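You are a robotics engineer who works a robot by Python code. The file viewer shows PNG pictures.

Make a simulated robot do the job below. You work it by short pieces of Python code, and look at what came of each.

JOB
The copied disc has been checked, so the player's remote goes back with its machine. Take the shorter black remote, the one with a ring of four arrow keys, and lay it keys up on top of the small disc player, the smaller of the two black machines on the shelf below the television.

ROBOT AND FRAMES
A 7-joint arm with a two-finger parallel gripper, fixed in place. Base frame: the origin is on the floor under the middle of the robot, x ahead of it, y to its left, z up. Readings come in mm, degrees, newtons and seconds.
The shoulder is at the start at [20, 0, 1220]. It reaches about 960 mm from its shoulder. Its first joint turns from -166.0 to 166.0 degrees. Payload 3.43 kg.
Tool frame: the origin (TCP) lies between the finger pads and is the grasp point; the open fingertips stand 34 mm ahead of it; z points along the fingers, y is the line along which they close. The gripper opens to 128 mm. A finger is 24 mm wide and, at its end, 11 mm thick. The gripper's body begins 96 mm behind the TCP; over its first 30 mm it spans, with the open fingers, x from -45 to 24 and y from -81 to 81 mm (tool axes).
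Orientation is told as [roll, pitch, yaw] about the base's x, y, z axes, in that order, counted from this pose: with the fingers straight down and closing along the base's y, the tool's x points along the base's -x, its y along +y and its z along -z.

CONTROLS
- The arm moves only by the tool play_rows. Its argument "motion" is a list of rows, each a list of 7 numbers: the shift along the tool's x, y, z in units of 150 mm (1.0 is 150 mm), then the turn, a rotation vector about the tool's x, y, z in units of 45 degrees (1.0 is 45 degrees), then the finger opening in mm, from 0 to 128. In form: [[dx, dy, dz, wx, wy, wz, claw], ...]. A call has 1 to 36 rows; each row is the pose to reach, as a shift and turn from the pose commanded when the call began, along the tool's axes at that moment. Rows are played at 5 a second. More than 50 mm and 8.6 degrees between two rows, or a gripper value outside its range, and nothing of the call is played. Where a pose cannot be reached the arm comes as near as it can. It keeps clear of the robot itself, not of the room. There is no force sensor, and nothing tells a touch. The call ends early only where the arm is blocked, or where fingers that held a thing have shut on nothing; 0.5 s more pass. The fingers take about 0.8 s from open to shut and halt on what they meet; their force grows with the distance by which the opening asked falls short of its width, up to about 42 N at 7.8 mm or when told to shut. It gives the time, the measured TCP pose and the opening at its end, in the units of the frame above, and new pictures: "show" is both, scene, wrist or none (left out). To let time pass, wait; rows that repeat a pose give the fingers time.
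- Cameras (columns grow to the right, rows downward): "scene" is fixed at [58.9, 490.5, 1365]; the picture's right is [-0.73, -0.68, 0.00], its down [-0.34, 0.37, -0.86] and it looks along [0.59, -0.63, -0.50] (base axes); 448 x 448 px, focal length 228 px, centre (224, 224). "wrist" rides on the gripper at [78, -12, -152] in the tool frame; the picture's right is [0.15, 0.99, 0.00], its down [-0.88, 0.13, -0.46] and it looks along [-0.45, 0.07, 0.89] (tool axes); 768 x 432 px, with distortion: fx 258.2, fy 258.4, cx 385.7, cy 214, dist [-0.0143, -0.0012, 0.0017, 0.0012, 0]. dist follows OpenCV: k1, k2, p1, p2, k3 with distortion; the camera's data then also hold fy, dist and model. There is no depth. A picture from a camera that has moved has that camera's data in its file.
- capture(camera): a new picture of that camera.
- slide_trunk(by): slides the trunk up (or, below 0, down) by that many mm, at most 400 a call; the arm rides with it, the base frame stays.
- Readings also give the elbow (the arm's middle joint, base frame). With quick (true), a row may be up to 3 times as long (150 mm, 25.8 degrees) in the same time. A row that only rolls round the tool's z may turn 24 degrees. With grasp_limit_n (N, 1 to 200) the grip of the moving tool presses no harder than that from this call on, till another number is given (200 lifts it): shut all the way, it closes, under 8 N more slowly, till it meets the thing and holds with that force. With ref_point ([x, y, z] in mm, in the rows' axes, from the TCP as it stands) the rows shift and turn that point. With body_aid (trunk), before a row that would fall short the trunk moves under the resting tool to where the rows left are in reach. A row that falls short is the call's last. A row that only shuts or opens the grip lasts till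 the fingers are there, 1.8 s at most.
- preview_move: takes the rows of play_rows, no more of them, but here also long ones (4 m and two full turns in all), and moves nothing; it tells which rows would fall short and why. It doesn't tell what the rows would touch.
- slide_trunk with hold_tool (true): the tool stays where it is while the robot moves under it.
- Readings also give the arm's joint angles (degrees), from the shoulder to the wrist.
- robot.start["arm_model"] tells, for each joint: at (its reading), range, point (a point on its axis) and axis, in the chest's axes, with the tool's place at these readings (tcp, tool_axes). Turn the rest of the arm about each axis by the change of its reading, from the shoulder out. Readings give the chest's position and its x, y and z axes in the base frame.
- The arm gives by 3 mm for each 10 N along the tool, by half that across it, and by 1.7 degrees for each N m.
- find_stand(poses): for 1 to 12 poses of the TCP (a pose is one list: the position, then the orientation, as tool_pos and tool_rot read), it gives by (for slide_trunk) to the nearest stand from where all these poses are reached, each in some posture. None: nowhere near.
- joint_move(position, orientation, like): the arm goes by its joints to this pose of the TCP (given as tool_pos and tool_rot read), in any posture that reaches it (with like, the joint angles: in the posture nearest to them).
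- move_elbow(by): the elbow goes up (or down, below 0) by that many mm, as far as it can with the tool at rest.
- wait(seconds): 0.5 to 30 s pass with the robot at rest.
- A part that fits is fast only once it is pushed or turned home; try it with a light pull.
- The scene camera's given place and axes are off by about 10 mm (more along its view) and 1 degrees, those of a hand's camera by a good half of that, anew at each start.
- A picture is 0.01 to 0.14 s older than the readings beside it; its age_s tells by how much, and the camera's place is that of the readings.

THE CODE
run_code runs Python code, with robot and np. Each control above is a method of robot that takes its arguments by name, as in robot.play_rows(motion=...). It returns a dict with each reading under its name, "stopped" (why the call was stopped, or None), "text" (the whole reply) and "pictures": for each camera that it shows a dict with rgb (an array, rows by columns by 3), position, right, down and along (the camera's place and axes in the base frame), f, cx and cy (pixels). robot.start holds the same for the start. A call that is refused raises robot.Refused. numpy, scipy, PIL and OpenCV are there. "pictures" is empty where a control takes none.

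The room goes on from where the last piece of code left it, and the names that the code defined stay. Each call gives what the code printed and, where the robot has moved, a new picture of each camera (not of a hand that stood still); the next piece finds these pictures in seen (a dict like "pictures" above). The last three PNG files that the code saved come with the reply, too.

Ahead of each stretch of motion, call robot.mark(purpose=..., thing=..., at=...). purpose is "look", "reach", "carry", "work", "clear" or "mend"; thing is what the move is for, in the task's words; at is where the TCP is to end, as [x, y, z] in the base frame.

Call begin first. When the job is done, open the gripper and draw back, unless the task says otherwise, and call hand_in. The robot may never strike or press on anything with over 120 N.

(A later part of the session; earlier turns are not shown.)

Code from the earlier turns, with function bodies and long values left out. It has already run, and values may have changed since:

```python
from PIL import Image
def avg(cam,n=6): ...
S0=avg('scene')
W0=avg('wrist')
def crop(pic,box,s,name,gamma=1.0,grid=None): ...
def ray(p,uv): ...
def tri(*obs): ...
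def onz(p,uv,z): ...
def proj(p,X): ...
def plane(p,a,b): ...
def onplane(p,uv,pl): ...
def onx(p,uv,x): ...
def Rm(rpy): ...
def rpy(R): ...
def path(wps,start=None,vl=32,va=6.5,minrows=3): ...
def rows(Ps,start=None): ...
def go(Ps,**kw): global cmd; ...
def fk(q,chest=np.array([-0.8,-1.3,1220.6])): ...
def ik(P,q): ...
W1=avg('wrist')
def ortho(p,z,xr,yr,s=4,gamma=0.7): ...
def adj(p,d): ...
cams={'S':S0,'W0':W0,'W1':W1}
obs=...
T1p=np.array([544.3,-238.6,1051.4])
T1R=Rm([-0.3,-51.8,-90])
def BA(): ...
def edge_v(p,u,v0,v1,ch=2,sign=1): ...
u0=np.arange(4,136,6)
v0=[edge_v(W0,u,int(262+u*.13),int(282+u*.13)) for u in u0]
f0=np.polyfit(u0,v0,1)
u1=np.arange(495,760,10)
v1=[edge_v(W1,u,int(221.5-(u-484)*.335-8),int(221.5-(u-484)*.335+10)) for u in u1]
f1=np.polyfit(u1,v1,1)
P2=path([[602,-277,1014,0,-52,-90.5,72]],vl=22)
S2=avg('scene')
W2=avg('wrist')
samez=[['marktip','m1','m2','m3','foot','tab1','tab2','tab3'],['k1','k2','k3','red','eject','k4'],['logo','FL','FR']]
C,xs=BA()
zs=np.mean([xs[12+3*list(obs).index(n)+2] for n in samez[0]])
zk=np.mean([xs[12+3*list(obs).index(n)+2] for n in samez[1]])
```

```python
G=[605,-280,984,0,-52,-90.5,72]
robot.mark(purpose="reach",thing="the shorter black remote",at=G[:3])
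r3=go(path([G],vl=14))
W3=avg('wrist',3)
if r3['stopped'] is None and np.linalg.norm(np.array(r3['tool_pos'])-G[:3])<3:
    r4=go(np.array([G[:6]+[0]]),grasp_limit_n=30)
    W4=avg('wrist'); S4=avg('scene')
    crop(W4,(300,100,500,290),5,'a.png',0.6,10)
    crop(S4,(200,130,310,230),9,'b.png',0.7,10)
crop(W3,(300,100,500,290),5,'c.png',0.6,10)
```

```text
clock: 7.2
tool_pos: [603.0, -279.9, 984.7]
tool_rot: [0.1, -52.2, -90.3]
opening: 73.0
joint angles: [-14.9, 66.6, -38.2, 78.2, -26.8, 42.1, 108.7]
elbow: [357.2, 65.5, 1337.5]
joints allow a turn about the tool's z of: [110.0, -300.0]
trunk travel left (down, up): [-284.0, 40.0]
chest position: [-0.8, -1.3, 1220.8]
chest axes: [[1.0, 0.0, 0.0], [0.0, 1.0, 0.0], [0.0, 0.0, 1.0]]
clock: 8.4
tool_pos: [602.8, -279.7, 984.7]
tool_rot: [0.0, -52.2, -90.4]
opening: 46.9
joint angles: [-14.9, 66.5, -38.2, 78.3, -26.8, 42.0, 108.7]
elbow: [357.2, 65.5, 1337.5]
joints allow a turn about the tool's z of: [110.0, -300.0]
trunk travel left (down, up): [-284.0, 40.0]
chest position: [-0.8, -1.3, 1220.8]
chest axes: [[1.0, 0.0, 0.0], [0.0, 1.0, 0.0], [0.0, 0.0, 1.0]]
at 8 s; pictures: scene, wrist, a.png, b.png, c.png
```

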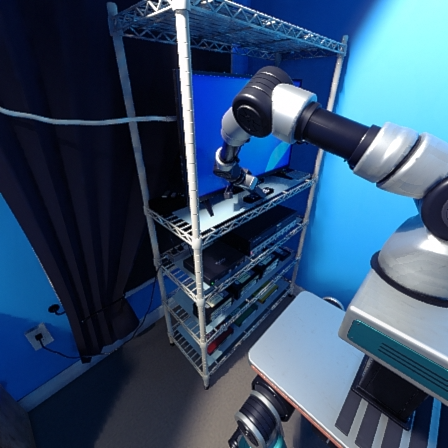

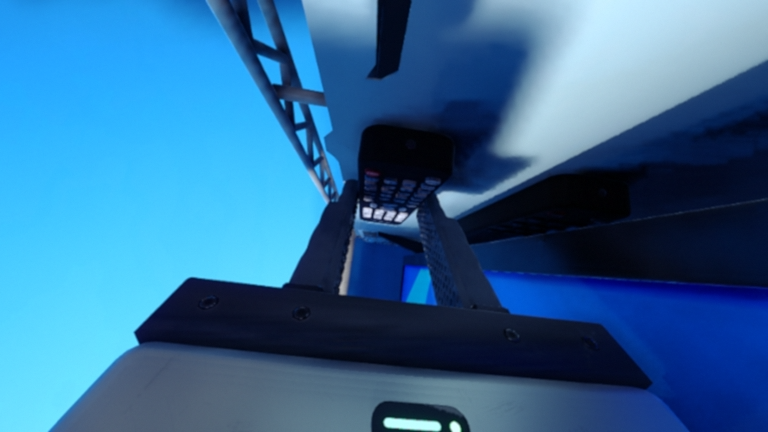

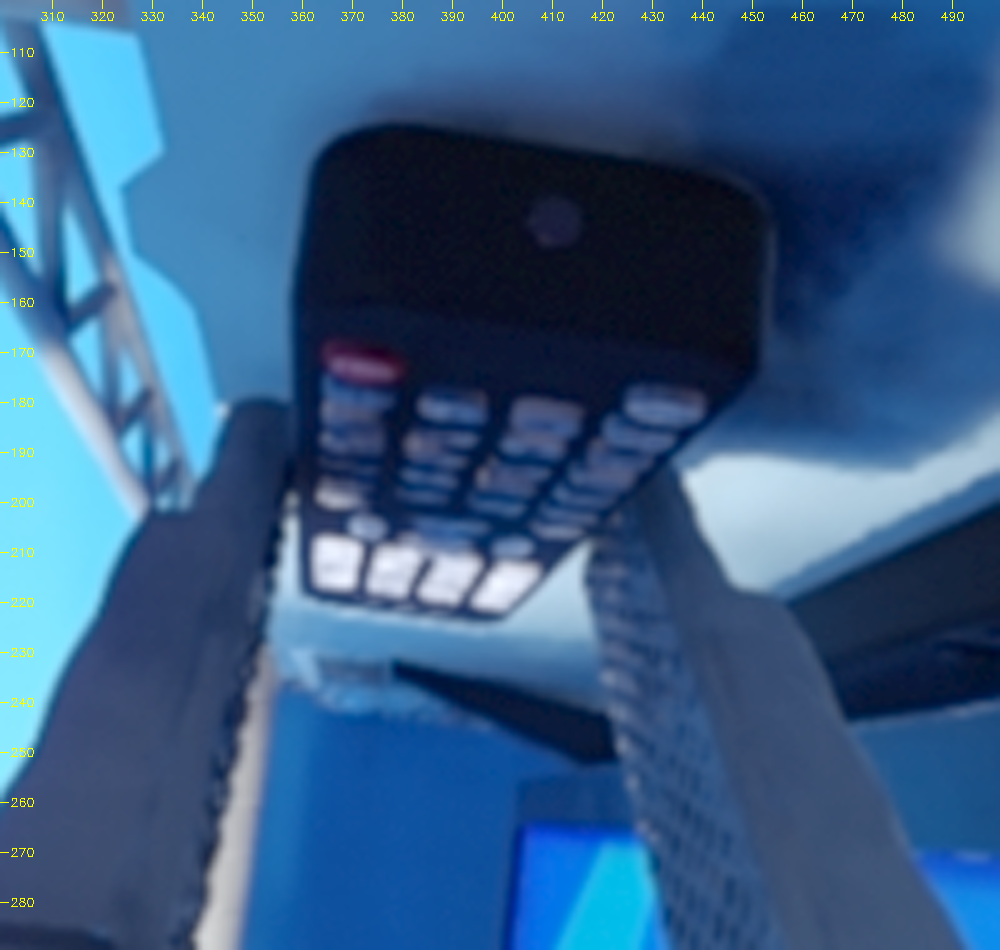

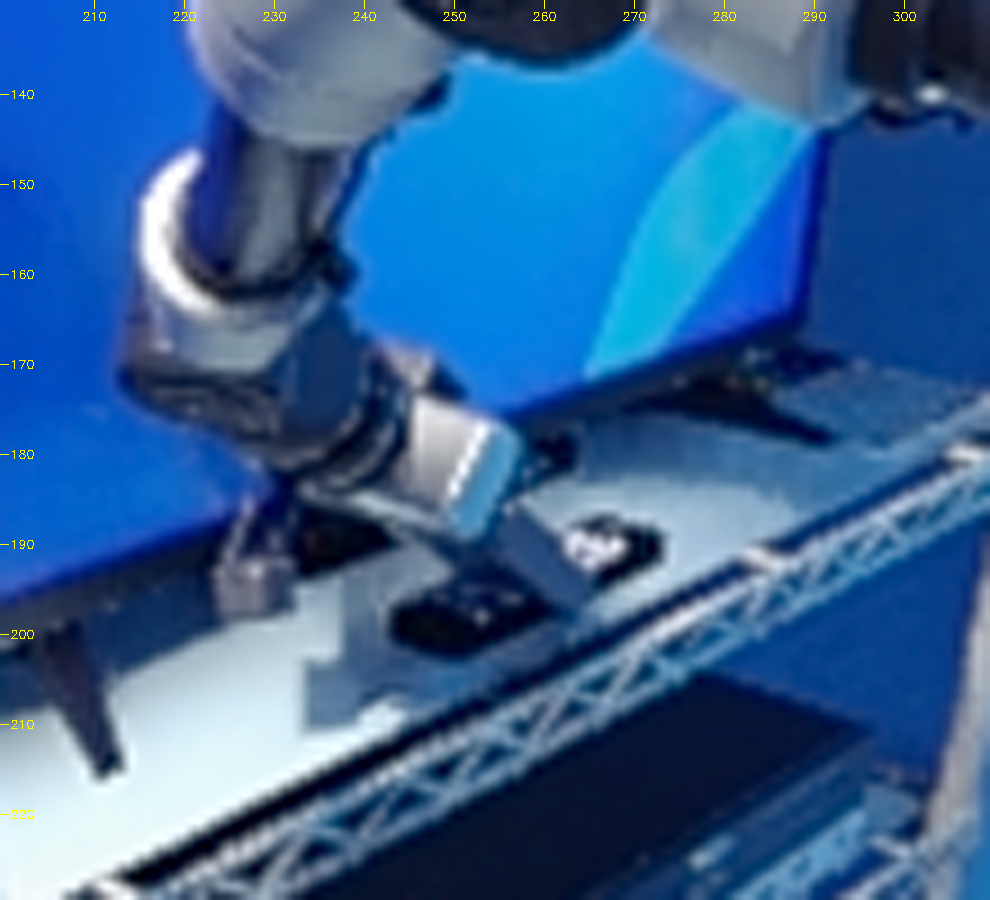

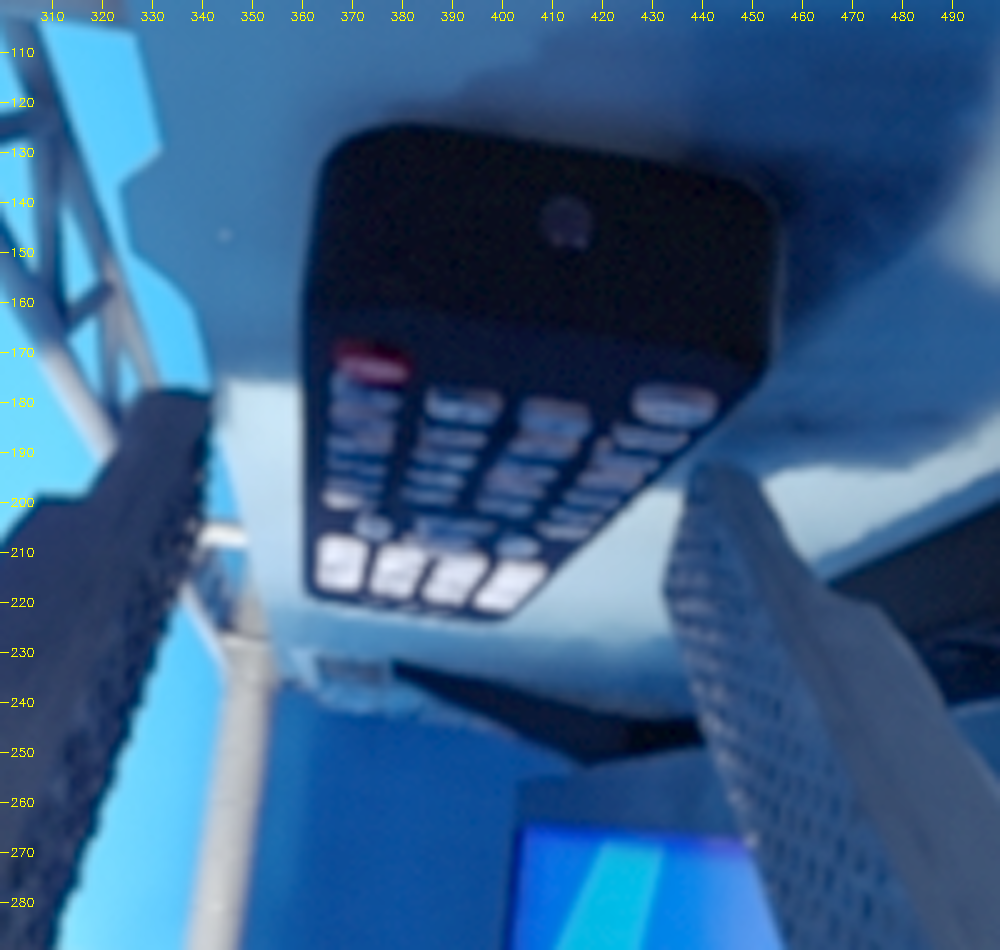

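```python
SC=C['S']
print('player',[onz(SC,u,718) for u in [(209,279.5),(244,254.5),(183,260.5),(219,240.5)]],[onz(C['W0'],u,718) for u in [(419.5,184),(329,174.5)]])
print('big',onx(SC,(249,239.5),560),onx(SC,(296,210.5),560))
print('rail bottom',onx(SC,(206,245),540),onx(SC,(280,203),540),onx(C['W0'],(310,196),540),onx(C['W0'],(450,215),540))
print('rail low top',onx(SC,(206,296),540),onx(SC,(280,240),540))
print('post',tri((SC,(196,240)),(C['W0'],(470,226))),tri((SC,(200,300)),(C['W0'],(440,175))))
Image.fromarray(np.hstack([ortho(C[k],718,(520,790),(-260,110),s=2,gamma=.5) for k in ('S','W0')])).save('b.png')
# hand model (tool frame)
def boxpts(lo,hi,n=7):
    g=np.stack(np.meshgrid(*[np.linspace(a,b,n) for a,b in zip(lo,hi)],indexing='ij'),-1).reshape(-1,3);return g
Gp=np.array(r4['tool_pos']);GR=Rm(r4['tool_rot'])
parts={'remote':((boxpts([580,-396,951],[626,-219,972],9)-Gp)@GR,0),'fingers':(boxpts([-14,-52,-96],[14,52,34]),0),
 'body':(boxpts([-45,-67,-150],[24,67,-96]),0),'neck':(np.array([[0,0,z] for z in range(-150,-230,-10)]),40),'wrist':(np.array([[0,0,-251.]]),62),'cam':(np.array([[84,-13,-162.]]),26)}
def dbox(P,lo,hi):
    d=np.maximum(np.array(lo)-P,P-np.array(hi));return np.linalg.norm(d.clip(0),axis=1)+np.minimum(d.max(1),0)
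env={'shelf':([536,-830,910],[900,100,951]),'post':([530,78,0],[566,114,1600]),'big':([555,-690,675],[850,-212,785]),'player':([556,-182,675],[730,40,718]),'low':([536,-830,635],[900,100,678]),'tv':([684,-730,990],[720,20,1420])}
def clear(Ps,show=True):
    best={}
    for i,p in enumerate(Ps):
        R=Rm(p[3:6])
        for n,(pts,rad) in parts.items():
            Q=pts@R.T+p[:3]
            for e,(lo,hi) in env.items():
                d=dbox(Q,lo,hi).min()-rad
                if d<best.get((n,e),(1e9,))[0]: best[(n,e)]=(round(float(d)),i)
    print(sorted([(v,k) for k,v in best.items() if v[0]<45]))
def placepose(cx,cy,yaw,dz=0):
    a=np.radians(yaw);return [cx-28*np.cos(a),cy-28*np.sin(a),718+33.7+dz,0,-52,yaw,0]
for yaw,cy in [(0,-70),(30,-55),(40,-55),(45,-50),(-30,-100),(-40,-100)]:
    print(yaw,cy,end=' ');clear(np.array([placepose(642,cy,yaw),placepose(642,cy,yaw,15)]))
```

```text
player [array([556.9,  39.2, 718. ]), array([ 559.8, -180.7,  718. ]), array([722.2,  39.2, 718. ]), array([ 719.4, -180.5,  718. ])] [array([555.3,  37.3, 718. ]), array([ 565. , -179.2,  718. ])]
big [ 560.  -209.9  785.9] [ 560.  -640.9  777.4]
rail bottom [540.   63.9 904.5] [ 540.  -405.   907.9] [ 540.  -174.4  908.6] [540.   66.  904.8]
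rail low top [540.   72.3 665.3] [ 540.  -466.4  669. ]
post (array([545.9,  96.3, 934.3]), [4.8, 4.8]) (array([544.6,  97.3, 658.1]), [2.0, 2.0])
0 -70 [((0, 0), ('remote', 'player')), ((2, 0), ('fingers', 'player')), ((20, 1), ('body', 'shelf')), ((25, 1), ('neck', 'shelf')), ((40, 0), ('remote', 'low')), ((42, 0), ('fingers', 'low'))]
30 -55 [((0, 0), ('remote', 'player')), ((2, 0), ('fingers', 'player')), ((12, 1), ('neck', 'shelf')), ((15, 1), ('body', 'shelf')), ((28, 1), ('wrist', 'shelf')), ((37, 0), ('body', 'big')), ((40, 0), ('remote', 'low')), ((42, 0), ('fingers', 'low'))]
40 -55 [((0, 0), ('remote', 'player')), ((0, 1), ('neck', 'shelf')), ((2, 0), ('fingers', 'player')), ((5, 1), ('wrist', 'shelf')), ((15, 1), ('body', 'shelf')), ((27, 0), ('body', 'big')), ((39, 0), ('cam', 'big')), ((40, 0), ('remote', 'low')), ((42, 0), ('fingers', 'low'))]
45 -50 [((-8, 1), ('neck', 'shelf')), ((-8, 1), ('wrist', 'shelf')), ((0, 0), ('remote', 'player')), ((2, 0), ('fingers', 'player')), ((15, 1), ('body', 'shelf')), ((25, 0), ('cam', 'big')), ((28, 0), ('body', 'big')), ((40, 0), ('remote', 'low')), ((42, 0), ('fingers', 'low'))]
-30 -100 [((0, 0), ('remote', 'player')), ((2, 0), ('fingers', 'player')), ((12, 1), ('neck', 'shelf')), ((15, 1), ('body', 'shelf')), ((28, 1), ('wrist', 'shelf')), ((39, 0), ('body', 'post')), ((40, 0), ('remote', 'low')), ((42, 0), ('fingers', 'low')), ((44, 1), ('wrist', 'post'))]
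-40 -100 [((0, 0), ('remote', 'player')), ((0, 1), ('neck', 'shelf')), ((2, 0), ('fingers', 'player')), ((5, 1), ('wrist', 'shelf')), ((7, 0), ('wrist', 'post')), ((15, 1), ('body', 'shelf')), ((23, 0), ('body', 'post')), ((24, 0), ('neck', 'post')), ((38, 0), ('remote', 'big')), ((40, 0), ('remote', 'low')), ((42, 0), ('fingers', 'low'))]
at 8 s; pictures: b.png
```

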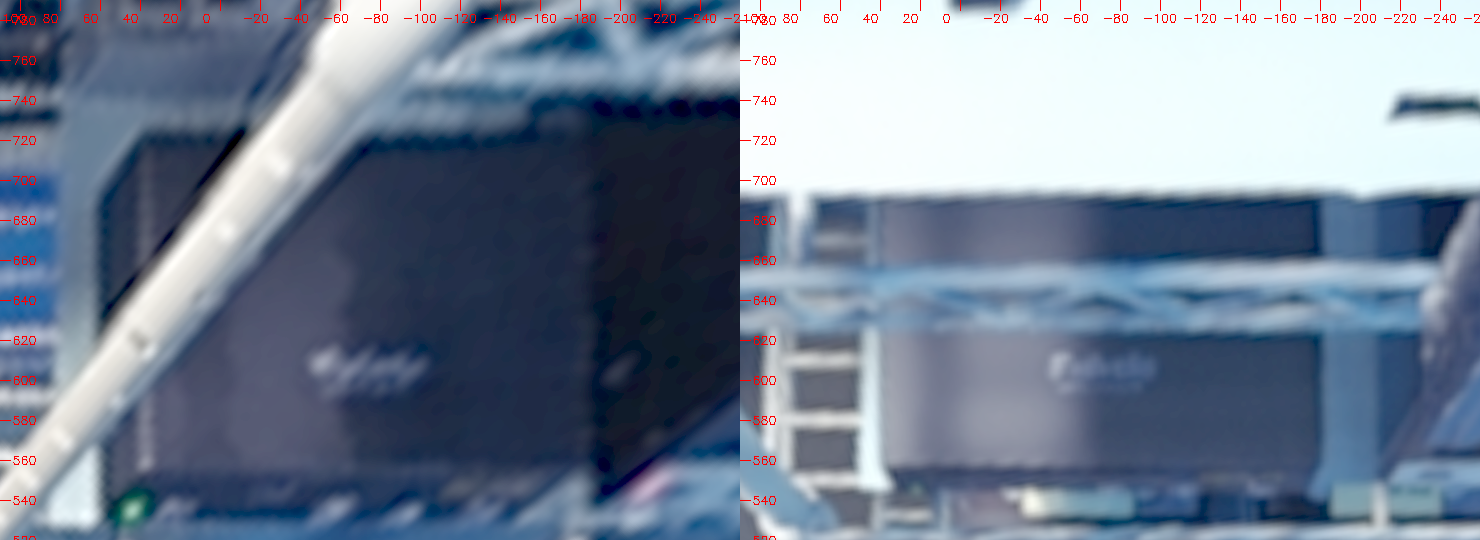

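```python
env['shelf']=([536,-830,904],[900,100,951])
P3=path([[595,-279,1014,0,-52,-90,0],[465,-250,1012,0,-52,-83,0],[443,-175,905,0,-52,-66,0],[465,-110,805,0,-52,-45,0],[515,-80,778,0,-52,-32,0]],vl=28,va=5.5)
print(len(P3));clear(P3[2:])
q=r4['joint angles']
for i,p in enumerate(P3):
    q=ik(p,q); _,_,pts,_=fk(q); print(i,p[:6].round(),q.round(),pts[3].round(),pts[5].round())
Pn=path([placepose(640,-85,-30,10),placepose(640,-85,-30)],P3[-1])
clear(Pn)
print(robot.preview_move(motion=rows(np.vstack([P3,Pn]))))
```

```text
20
[((17, 13), ('remote', 'big')), ((26, 17), ('remote', 'player')), ((27, 9), ('remote', 'shelf')), ((28, 17), ('fingers', 'player')), ((29, 6), ('fingers', 'shelf')), ((41, 17), ('body', 'shelf'))]
0 [ 603. -280.  993.    0.  -52.  -90.] [-15.  66. -38.  78. -27.  43. 108.] [ 353.   65. 1344.] [ 605.  -82. 1147.]
1 [ 598. -279. 1011.    0.  -52.  -90.] [-16.  63. -39.  81. -27.  43. 107.] [ 346.   68. 1359.] [ 599.  -82. 1165.]
2 [ 573. -276. 1014.    0.  -52.  -89.] [-19.  60. -41.  89. -29.  38. 109.] [ 335.   82. 1376.] [ 570.  -78. 1168.]
3 [ 546. -272. 1014.    0.  -52.  -88.] [-22.  58. -43.  96. -31.  33. 112.] [ 325.   97. 1388.] [ 539.  -74. 1168.]
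4 [ 519. -267. 1013.    0.  -52.  -87.] [-26.  57. -46. 103. -33.  29. 114.] [ 314.  113. 1397.] [ 508.  -70. 1168.]
5 [ 492. -261. 1013.    0.  -52.  -86.] [-30.  56. -49. 110. -34.  24. 117.] [ 303.  131. 1402.] [ 477.  -64. 1167.]
6 [ 467. -251. 1012.    0.  -52.  -83.] [-35.  56. -52. 117. -36.  18. 119.] [ 290.  154. 1404.] [ 444.  -55. 1167.]
7 [ 455. -233.  997.    0.  -52.  -79.] [-41.  59. -55. 122. -38.  11. 123.] [ 282.  185. 1386.] [ 419.  -39. 1151.]
8 [ 450. -218.  974.    0.  -52.  -76.] [-45.  65. -56. 124. -37.   6. 126.] [ 278.  211. 1357.] [ 402.  -26. 1129.]
9 [ 446. -204.  951.    0.  -52.  -73.] [-48.  70. -57. 126. -36.   0. 128.] [ 272.  236. 1324.] [ 388.  -15. 1106.]
10 [ 444. -190.  928.    0.  -52.  -70.] [-52.  76. -56. 127. -33.  -4. 130.] [ 262.  258. 1289.] [ 375.   -4. 1083.]
11 [ 443. -175.  905.    0.  -52.  -66.] [-55.  82. -56. 127. -31.  -9. 132.] [ 248.  277. 1252.] [ 363.    6. 1060.]
12 [ 444. -160.  882.    0.  -52.  -62.] [-59.  88. -55. 127. -28. -13. 133.] [ 230.  292. 1215.] [ 351.   14. 1036.]
13 [ 448. -146.  859.    0.  -52.  -58.] [-62.  93. -54. 126. -25. -17. 133.] [ 211.  302. 1179.] [ 342.   21. 1013.]
14 [ 453. -132.  836.    0.  -52.  -53.] [-66.  99. -54. 125. -21. -20. 133.] [ 191.  308. 1144.] [334.  26. 990.]
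15 [ 460. -118.  814.    0.  -52.  -48.] [-69. 104. -53. 124. -18. -23. 133.] [ 169.  309. 1111.] [328.  29. 969.]
16 [ 471. -103.  798.    0.  -52.  -42.] [-72. 109. -53. 122. -15. -27. 133.] [ 150.  306. 1083.] [325.  30. 953.]
17 [491. -91. 786.   0. -52. -37.] [-73. 113. -54. 119. -13. -29. 131.] [ 143.  299. 1061.] [334.  28. 941.]
18 [507. -84. 780.   0. -52. -34.] [-73. 115. -56. 117. -12. -31. 131.] [ 142.  292. 1048.] [342.  26. 935.]
19 [515. -80. 778.   0. -52. -32.] [-72. 116. -56. 116. -12. -32. 130.] [ 142.  289. 1043.] [347.  25. 933.]
[((0, 5), ('remote', 'player')), ((2, 5), ('fingers', 'player')), ((4, 3), ('body', 'shelf')), ((13, 4), ('neck', 'shelf')), ((24, 4), ('body', 'post')), ((30, 5), ('wrist', 'shelf')), ((37, 4), ('wrist', 'post')), ((40, 5), ('remote', 'low')), ((42, 5), ('fingers', 'low'))]
{'stopped': None, 'text': 'every row is in reach', 'every row is in reach': '', 'pictures': {}}
at 8 s; pictures: scene, wrist
```

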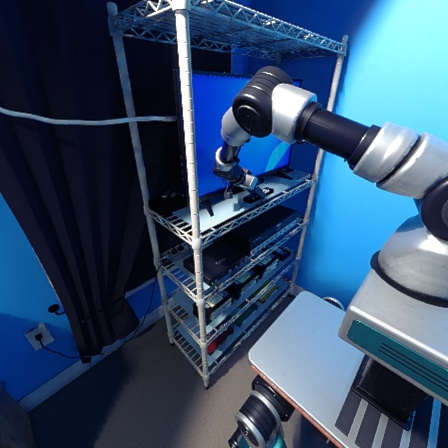

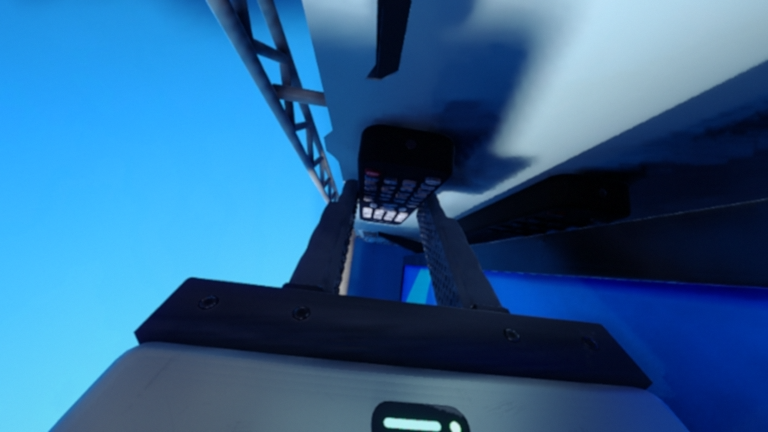

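```python
P3=path([[595,-279,1014,0,-52,-90,0],[465,-250,1012,0,-52,-83,0],[440,-165,905,0,-52,-66,0],[455,-92,808,0,-52,-44,0],[510,-68,776,0,-52,-30,0]],vl=26,va=5.5)
print(len(P3));clear(P3[2:])
pv=robot.preview_move(motion=rows(P3))['text'];print(pv)
assert pv.startswith('every')
robot.mark(purpose="carry",thing="the shorter black remote",at=[510,-68,776])
r5=go(P3)
W5=avg('wrist'); S5=avg('scene')
crop(W5,(0,0,768,432),2,'a.png',0.55,50)
crop(S5,(160,180,310,320),7,'b.png',0.6,10)
```

```text
22
[((24, 19), ('remote', 'player')), ((26, 19), ('fingers', 'player')), ((28, 2), ('remote', 'shelf')), ((30, 4), ('fingers', 'shelf')), ((34, 14), ('remote', 'big')), ((40, 0), ('body', 'tv'))]
every row is in reach
clock: 13.2
tool_pos: [510.0, -66.6, 776.4]
tool_rot: [0.1, -52.0, -29.9]
opening: 46.9
joint angles: [-70.3, 111.1, -52.7, 117.2, -2.9, -32.5, 115.4]
elbow: [158.0, 298.4, 1068.7]
joints allow a turn about the tool's z of: [240.0, -10.0]
trunk travel left (down, up): [-284.0, 40.0]
chest position: [-0.7, -1.4, 1220.6]
chest axes: [[1.0, 0.0, -0.0001], [0.0, 1.0, 0.0001], [0.0001, -0.0001, 1.0]]
at 13 s; pictures: scene, wrist, a.png, b.png
```

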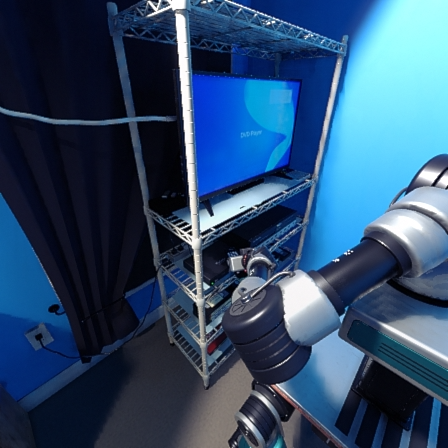

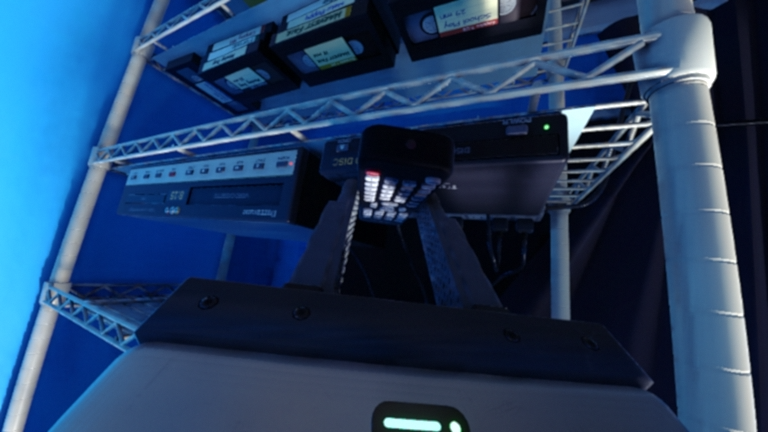

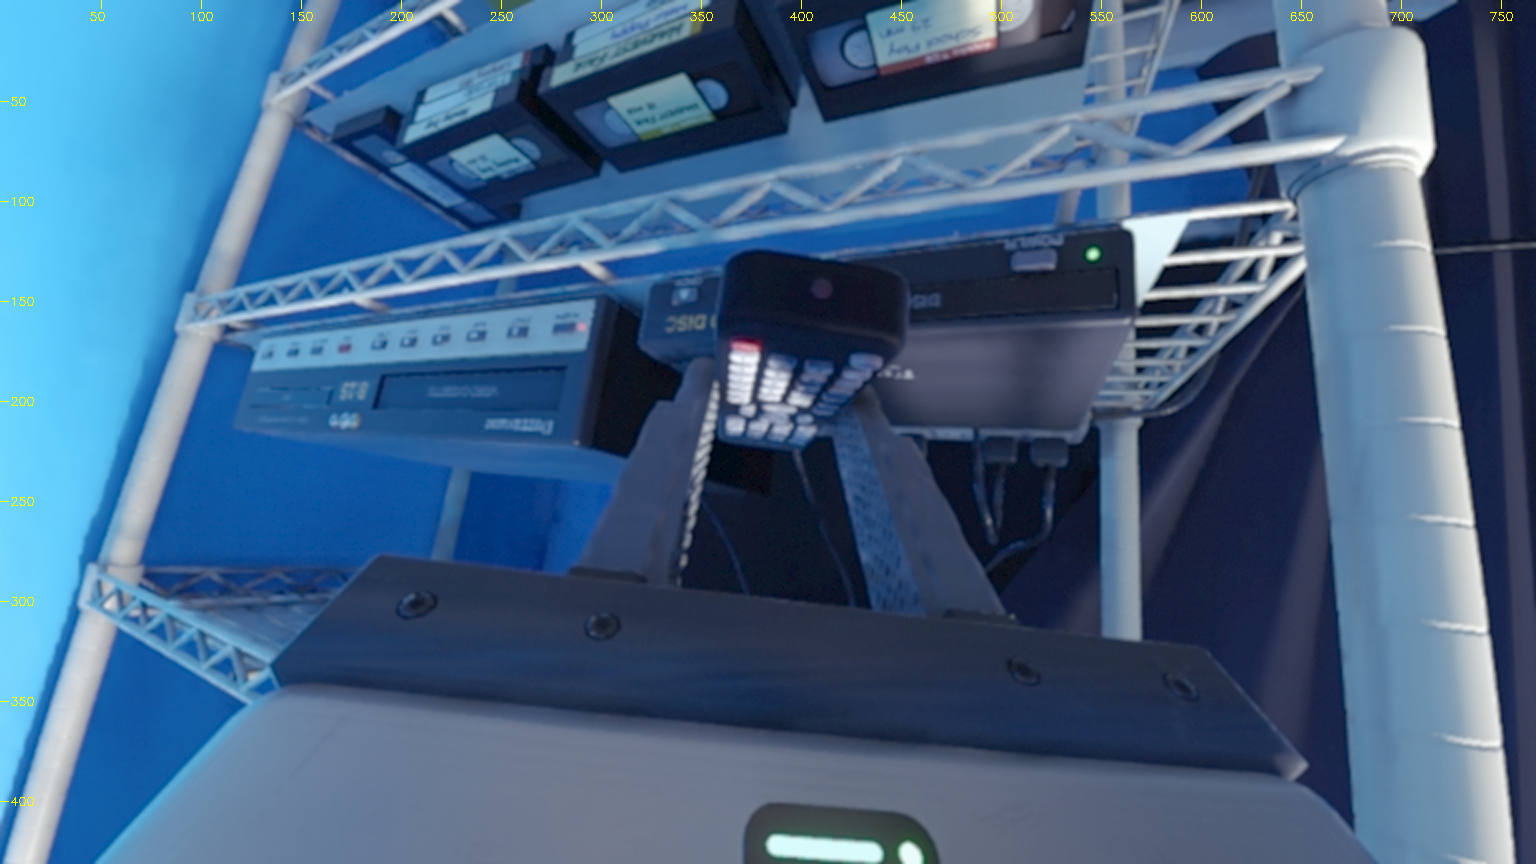

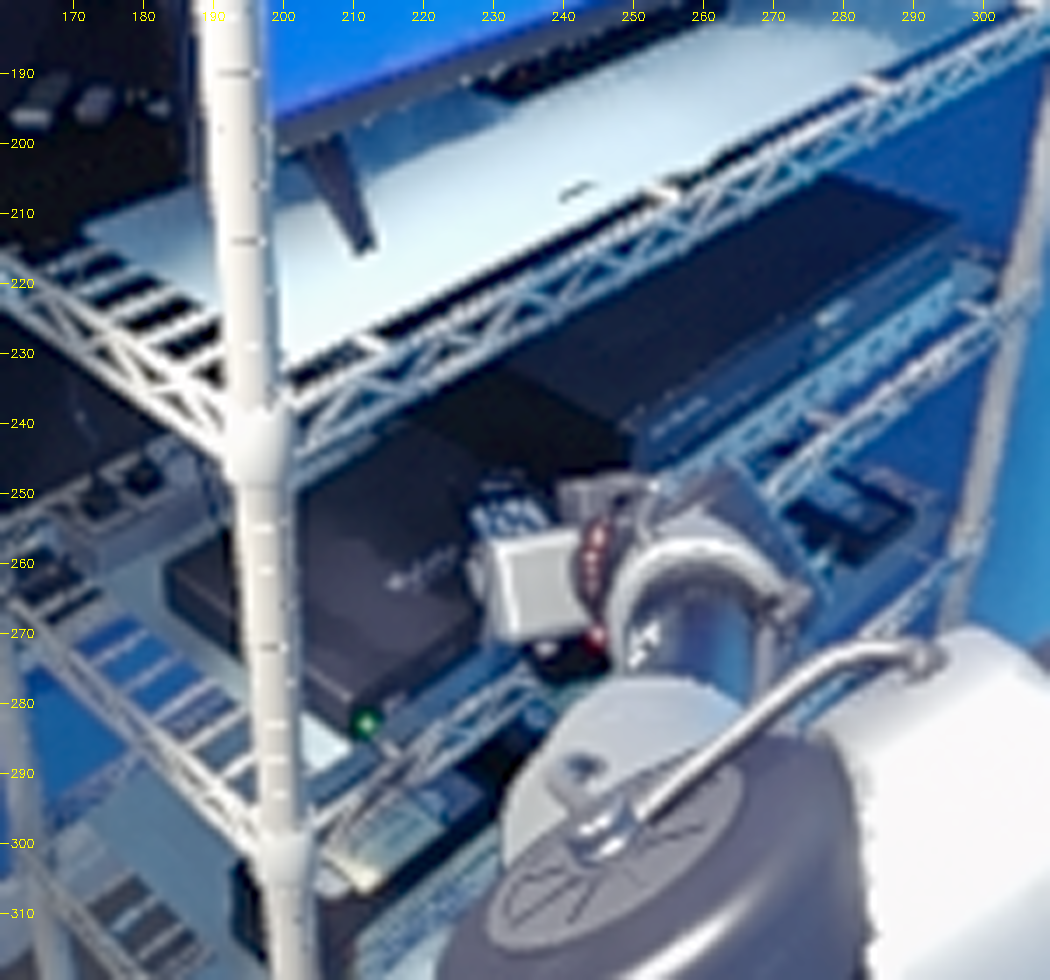

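```python
crop(W5,(430,100,600,240),7,'a.png',0.55,10)
crop(W5,(110,120,370,250),5,'b.png',0.6,10)
crop(W5,(20,260,160,370),8,'c.png',0.7,10)
print({a:b for a,b in W5.items() if a!='rgb'})
```

```text
{'position': array([359.3,   7.3, 809.6]), 'right': array([ 0.4154,  0.9025, -0.1143]), 'down': array([0.2232, 0.0206, 0.9745]), 'along': array([ 0.8818, -0.4303, -0.1929]), 'f': 258.2, 'cx': 385.7, 'cy': 214.0, 'fy': 258.4, 'dist': array([-0.0143, -0.0012,  0.0017,  0.0012,  0.    ]), 'model': 'radial', 'age_s': 0.046}
at 13 s; pictures: a.png, b.png, c.png
```

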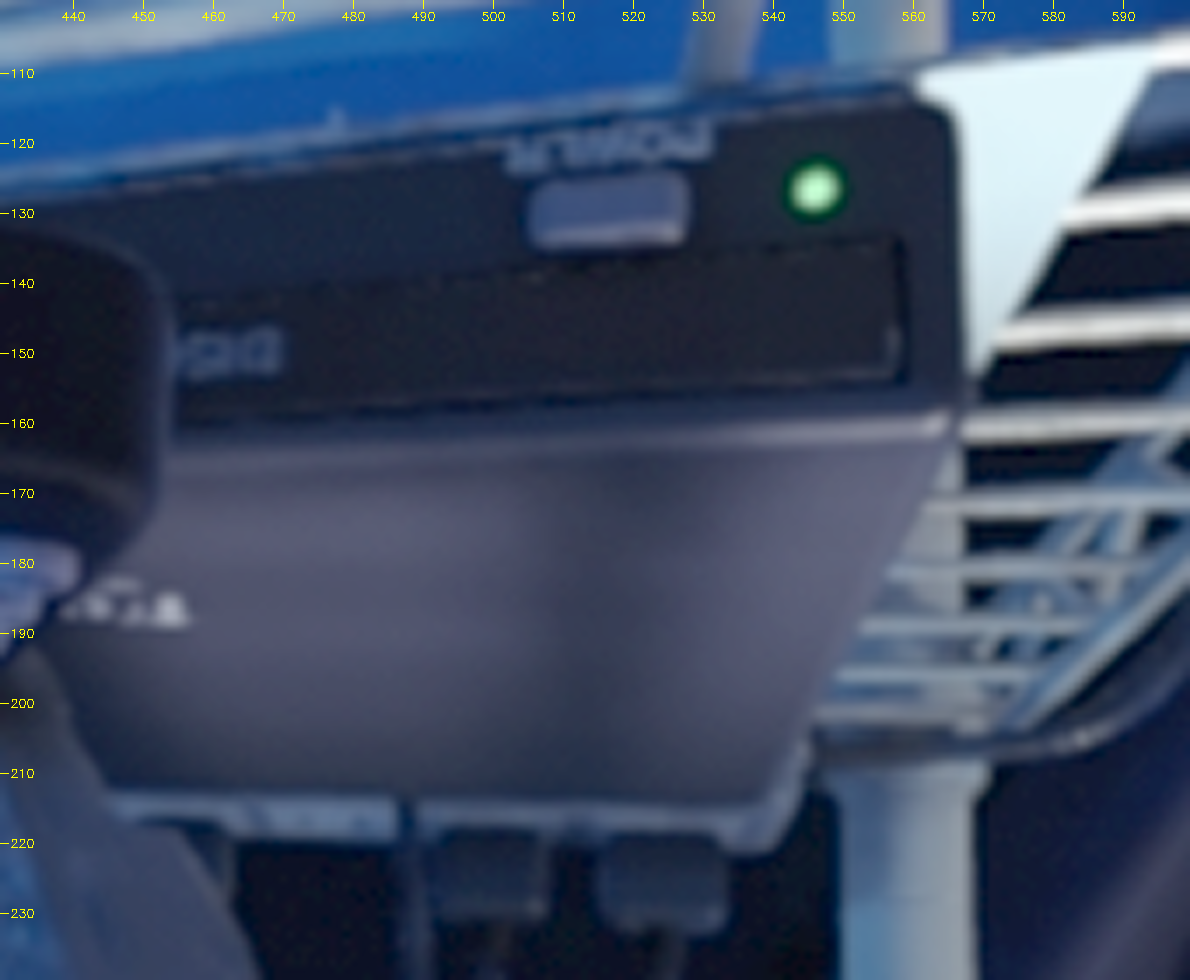

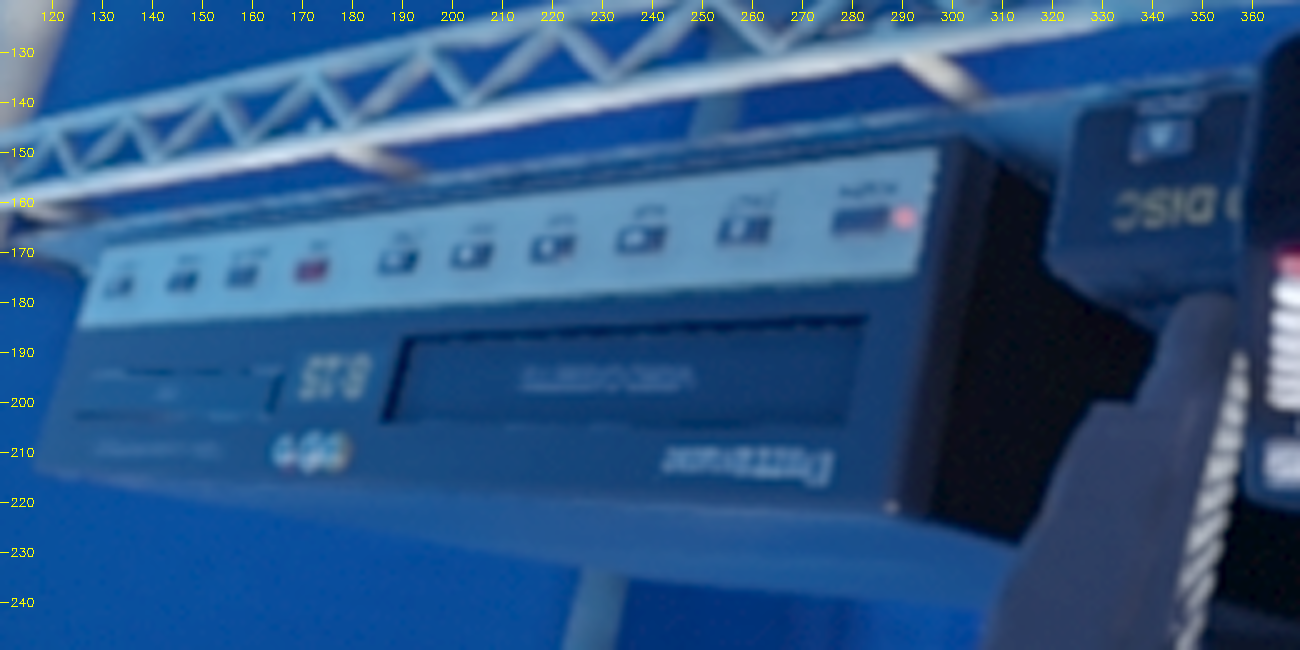

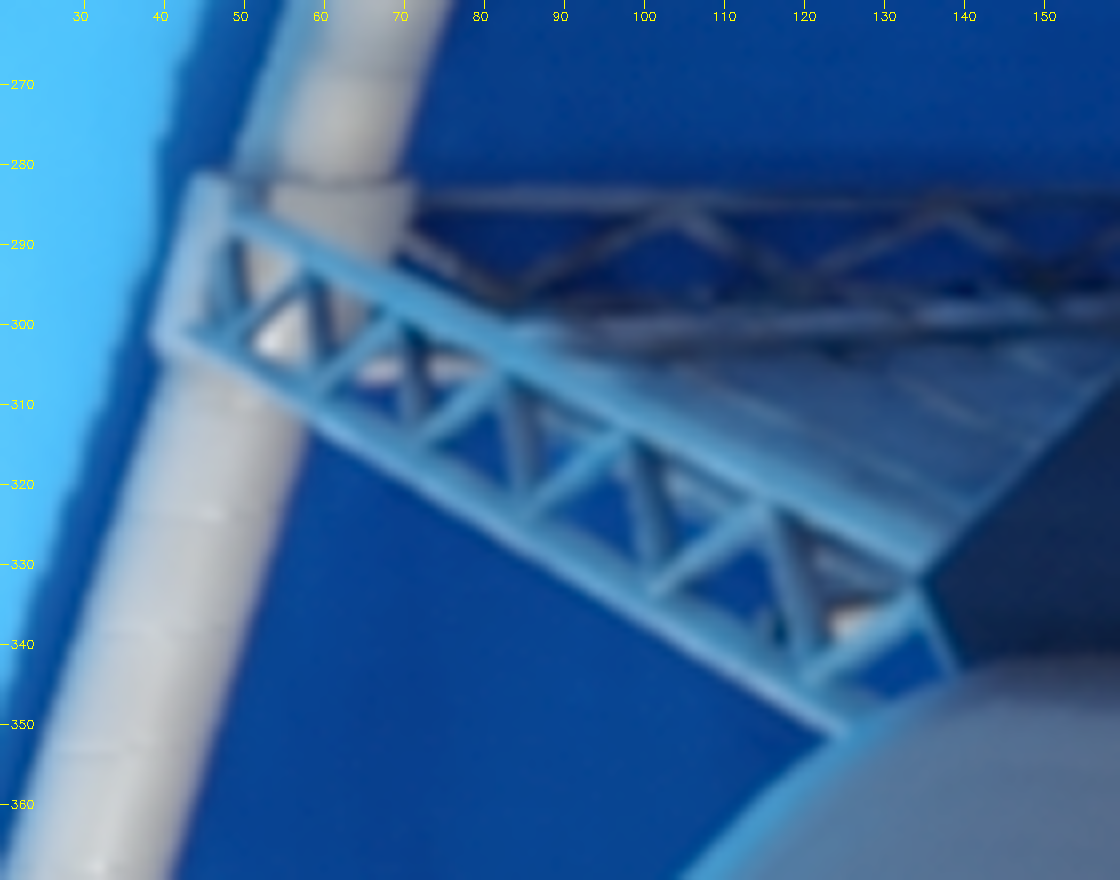

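```python
cams['W5']=W5
obs['LED']['W5']=(545.8,126.6)
obs['FL']['W5']=(566.5,160.5)
obs['FR']['W5']=(318.8,171.5)
obs['disp']['W5']=(177.2,210.2)
obs['BL']={'W5':(539.5,213.7),'S':(183,260.5)}
obs['F']={'W5':(454,187.2),'W0':(380.3,198),'S':(216,262.7)}
obs['vLED']={'W5':(290.3,162.8),'S':(250.5,252.3)}
obs['crosslow']={'W5':(297,135.5),'S':(251.5,259),'W0':(316.5,161)}
samez[2]=['logo','FL','FR','BL','F']
C,xs=BA()
print('nominal',[ (n,tri((W0,obs[n]['W0']),(W5,obs[n]['W5']))) for n in ('LED','FL','FR','F')])
for CC in (cams,C):
    pl=plane(CC['W0'],(310,197.5),(450,216))
    print('rail bottom wire',onplane(CC['W5'],(60,291.5),pl),onplane(CC['W5'],(130,328),pl))
    pl=plane(CC['W0'],(90,176),(250,198))
    print('rail top wire',onplane(CC['W5'],(60,311.5),pl),onplane(CC['W5'],(120,346.5),pl))
    print('lower edge',onx(CC['W5'],(60,290),541),onx(CC['W5'],(135,327),541))
print([onz(C['W5'],u,716) for u in [(566.5,160.5),(318.8,171.5),(539.5,213.7),(450,212.5),(490,213)]])
```

```text
cost 37.77243824795006 [ 3.79  3.79  5.2  -0.04 -0.5  -0.77 -2.83 -1.45 -4.88  0.29  0.63 -0.72]
marktip [ 582.1 -187.7  953.1] [1.2 1.3 1.4]
m1 [ 585.8 -452.5  952.9] [1.5 2.2 1.5]
m2 [ 586.4 -484.1  952.2] [1.7 2.5 1.5]
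m3 [ 583.8 -155.6  952.2] [1.7 1.7 1.6]
k1 [ 589.8 -354.1  972.2] [1.3 1.8 1.3]
k2 [ 621.5 -354.1  971.7] [1.4 1.9 1.4]
k3 [ 594.  -303.4  972.2] [1.3 1.6 1.3]
rlogo [ 605.9 -380.1  970.5] [1.4 2.  1.4]
red [ 589.8 -229.4  972.5] [1.2 1.8 1.4]
foot [617.7 -31.4 952.5] [1.8 2.  1.6]
LED [554.3  32.4 693.8] [2.4 1.6 1.8]
logo [606.4 -65.9 720.4] [2.1 2.2 1.7]
FL [556.2  45.1 720.6] [2.1 1.7 1.4]
FR [ 558.7 -175.4  719.6] [2.3 2.  1.5]
cross [ 556.  -451.1  946.4] [1.6 2.8 2.1]
disp [ 562.4 -435.3  767.1] [1.6 2.8 1.7]
ir [ 604.8 -213.6  962.6] [1.3 2.3 1.9]
eject [ 620.2 -228.7  972.5] [1.4 2.1 1.5]
k4 [ 616.6 -301.3  972.3] [1.4 2.8 1.5]
tab1 [ 565.2 -231.7  952.2] [1.1 1.7 1.5]
tab2 [ 559.1 -242.2  951.9] [1.1 1.9 1.5]
tab3 [ 558.4 -259.8  951.9] [1.2 2.  1.5]
BL [721.2  46.4 720. ] [4.6 2.  1.6]
F [608.6 -42.  721.1] [3.2 1.7 1.6]
vLED [ 560.2 -222.1  705.5] [6.9 7.7 3.8]
crosslow [ 553.5 -214.1  674.9] [2.1 2.3 1.9]
nominal [('LED', (array([560.2,  29.9, 696.8]), [1.2, 1.2])), ('FL', (array([561.5,  41.5, 723.8]), [1.9, 1.9])), ('FR', (array([ 568.5, -178.1,  719. ]), [3.2, 3.2])), ('F', (array([611.6, -45.5, 724.6]), [2.4, 2.4]))]
rail bottom wire [ 540.6 -704.   922.9] [ 539.4 -421.   925. ]
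rail top wire [ 537.3 -662.5  949. ] [ 539.3 -433.3  949.9]
lower edge [ 541.  -708.   920.9] [ 541.  -413.   922.3]
rail bottom wire [ 544.7 -700.9  925.4] [ 540.2 -418.6  925.8]
rail top wire [ 541.1 -658.9  951.2] [ 540.4 -430.6  950.8]
lower edge [ 541.  -689.5  921. ] [ 541.  -409.1  922.7]
[array([567. ,  47.3, 716. ]), array([ 565.5, -182. ,  716. ]), array([735.8,  48. , 716. ]), array([743.5, -70.4, 716. ]), array([739.6, -13.1, 716. ])]
at 13 s; pictures: none, as the robot has not moved
```

```python
env['shelf']=([536,-830,917],[900,100,952]); env['player']=([556,-178,675],[725,45,721]); env['big']=([555,-690,675],[850,-208,785])
print('post',tri((C['W5'],(678,50)),(C['S'],(200,302.5)),(C['W0'],(440,175))))
def placepose(cx,cy,yaw,dz=0):
    a=np.radians(yaw);return [cx-28*np.cos(a),cy-28*np.sin(a),753+dz,0,-52,yaw,0]
for yaw,cy in [(-30,-82),(-34,-90),(-37,-95)]:
    e=placepose(641,cy,yaw,13)
    Pn=path([[550,(e[1]-68)/2,768,0,-52,(yaw-30)/2,0],e],vl=20)
    print(yaw,np.round(e)); clear(Pn); print(robot.preview_move(motion=rows(np.vstack([Pn,[placepose(641,cy,yaw,-2)]])))['text'])
```

```text
post (array([546.2, 105.9, 649.8]), [1.6, 1.5, 0.8])
-30 [617. -68. 766.   0. -52. -30.   0.]
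[((11, 7), ('remote', 'player')), ((13, 5), ('fingers', 'player')), ((18, 7), ('neck', 'shelf')), ((21, 7), ('body', 'post')), ((23, 4), ('body', 'shelf')), ((29, 7), ('wrist', 'shelf')), ((35, 7), ('wrist', 'post')), ((43, 7), ('neck', 'post'))]
every row is in reach
-34 [618. -74. 766.   0. -52. -34.   0.]
[((11, 7), ('remote', 'player')), ((13, 5), ('fingers', 'player')), ((14, 7), ('neck', 'shelf')), ((20, 7), ('wrist', 'shelf')), ((22, 6), ('body', 'post')), ((23, 4), ('body', 'shelf')), ((25, 7), ('wrist', 'post')), ((37, 7), ('neck', 'post'))]
every row is in reach
-37 [619. -78. 766.   0. -52. -37.   0.]
[((10, 7), ('neck', 'shelf')), ((11, 7), ('remote', 'player')), ((13, 5), ('fingers', 'player')), ((13, 7), ('wrist', 'shelf')), ((17, 7), ('wrist', 'post')), ((22, 5), ('body', 'post')), ((23, 4), ('body', 'shelf')), ((31, 7), ('neck', 'post')), ((42, 7), ('remote', 'big'))]
every row is in reach
at 13 s; pictures: scene, wrist
```

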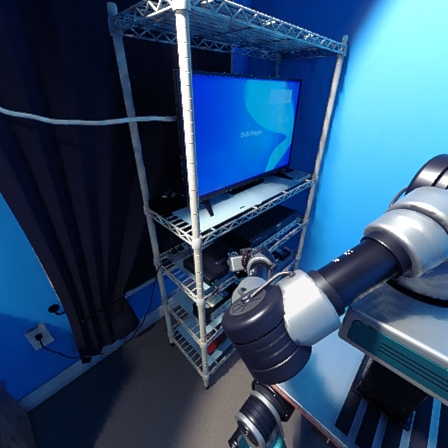

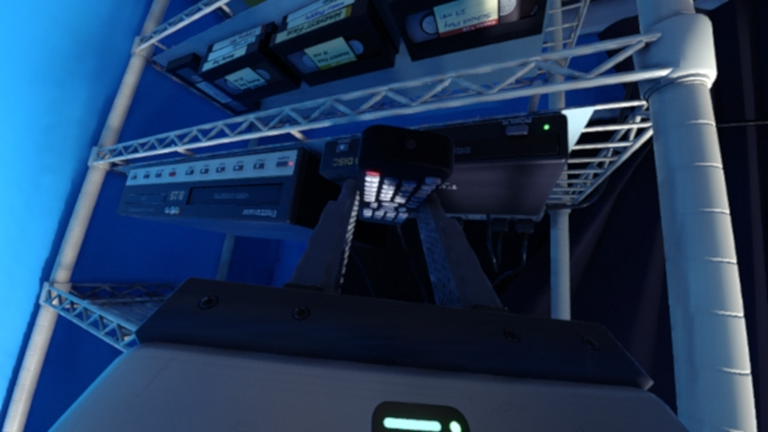

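```python
e=placepose(641,-90,-34,10)
Pn=path([[552,-71,768,0,-52,-32,0],e],vl=18)
robot.mark(purpose="carry",thing="the shorter black remote",at=[round(float(x)) for x in e[:3]])
r6=go(Pn)
W6=avg('wrist'); S6=avg('scene')
crop(W6,(230,0,768,280),3,'a.png',0.5,20)
crop(S6,(160,180,310,320),7,'b.png',0.6,10)
```

```text
clock: 15.4
tool_pos: [618.6, -74.5, 763.3]
tool_rot: [-0.3, -51.9, -33.7]
opening: 46.9
joint angles: [-51.6, 103.7, -55.0, 95.6, -5.5, -17.5, 103.6]
elbow: [256.7, 251.1, 1114.7]
joints allow a turn about the tool's z of: [240.0, -320.0]
trunk travel left (down, up): [-284.0, 40.0]
chest position: [-0.7, -1.4, 1220.9]
chest axes: [[1.0, 0.0, -0.0001], [0.0, 1.0, 0.0001], [0.0001, -0.0001, 1.0]]
at 15 s; pictures: scene, wrist, a.png, b.png
```

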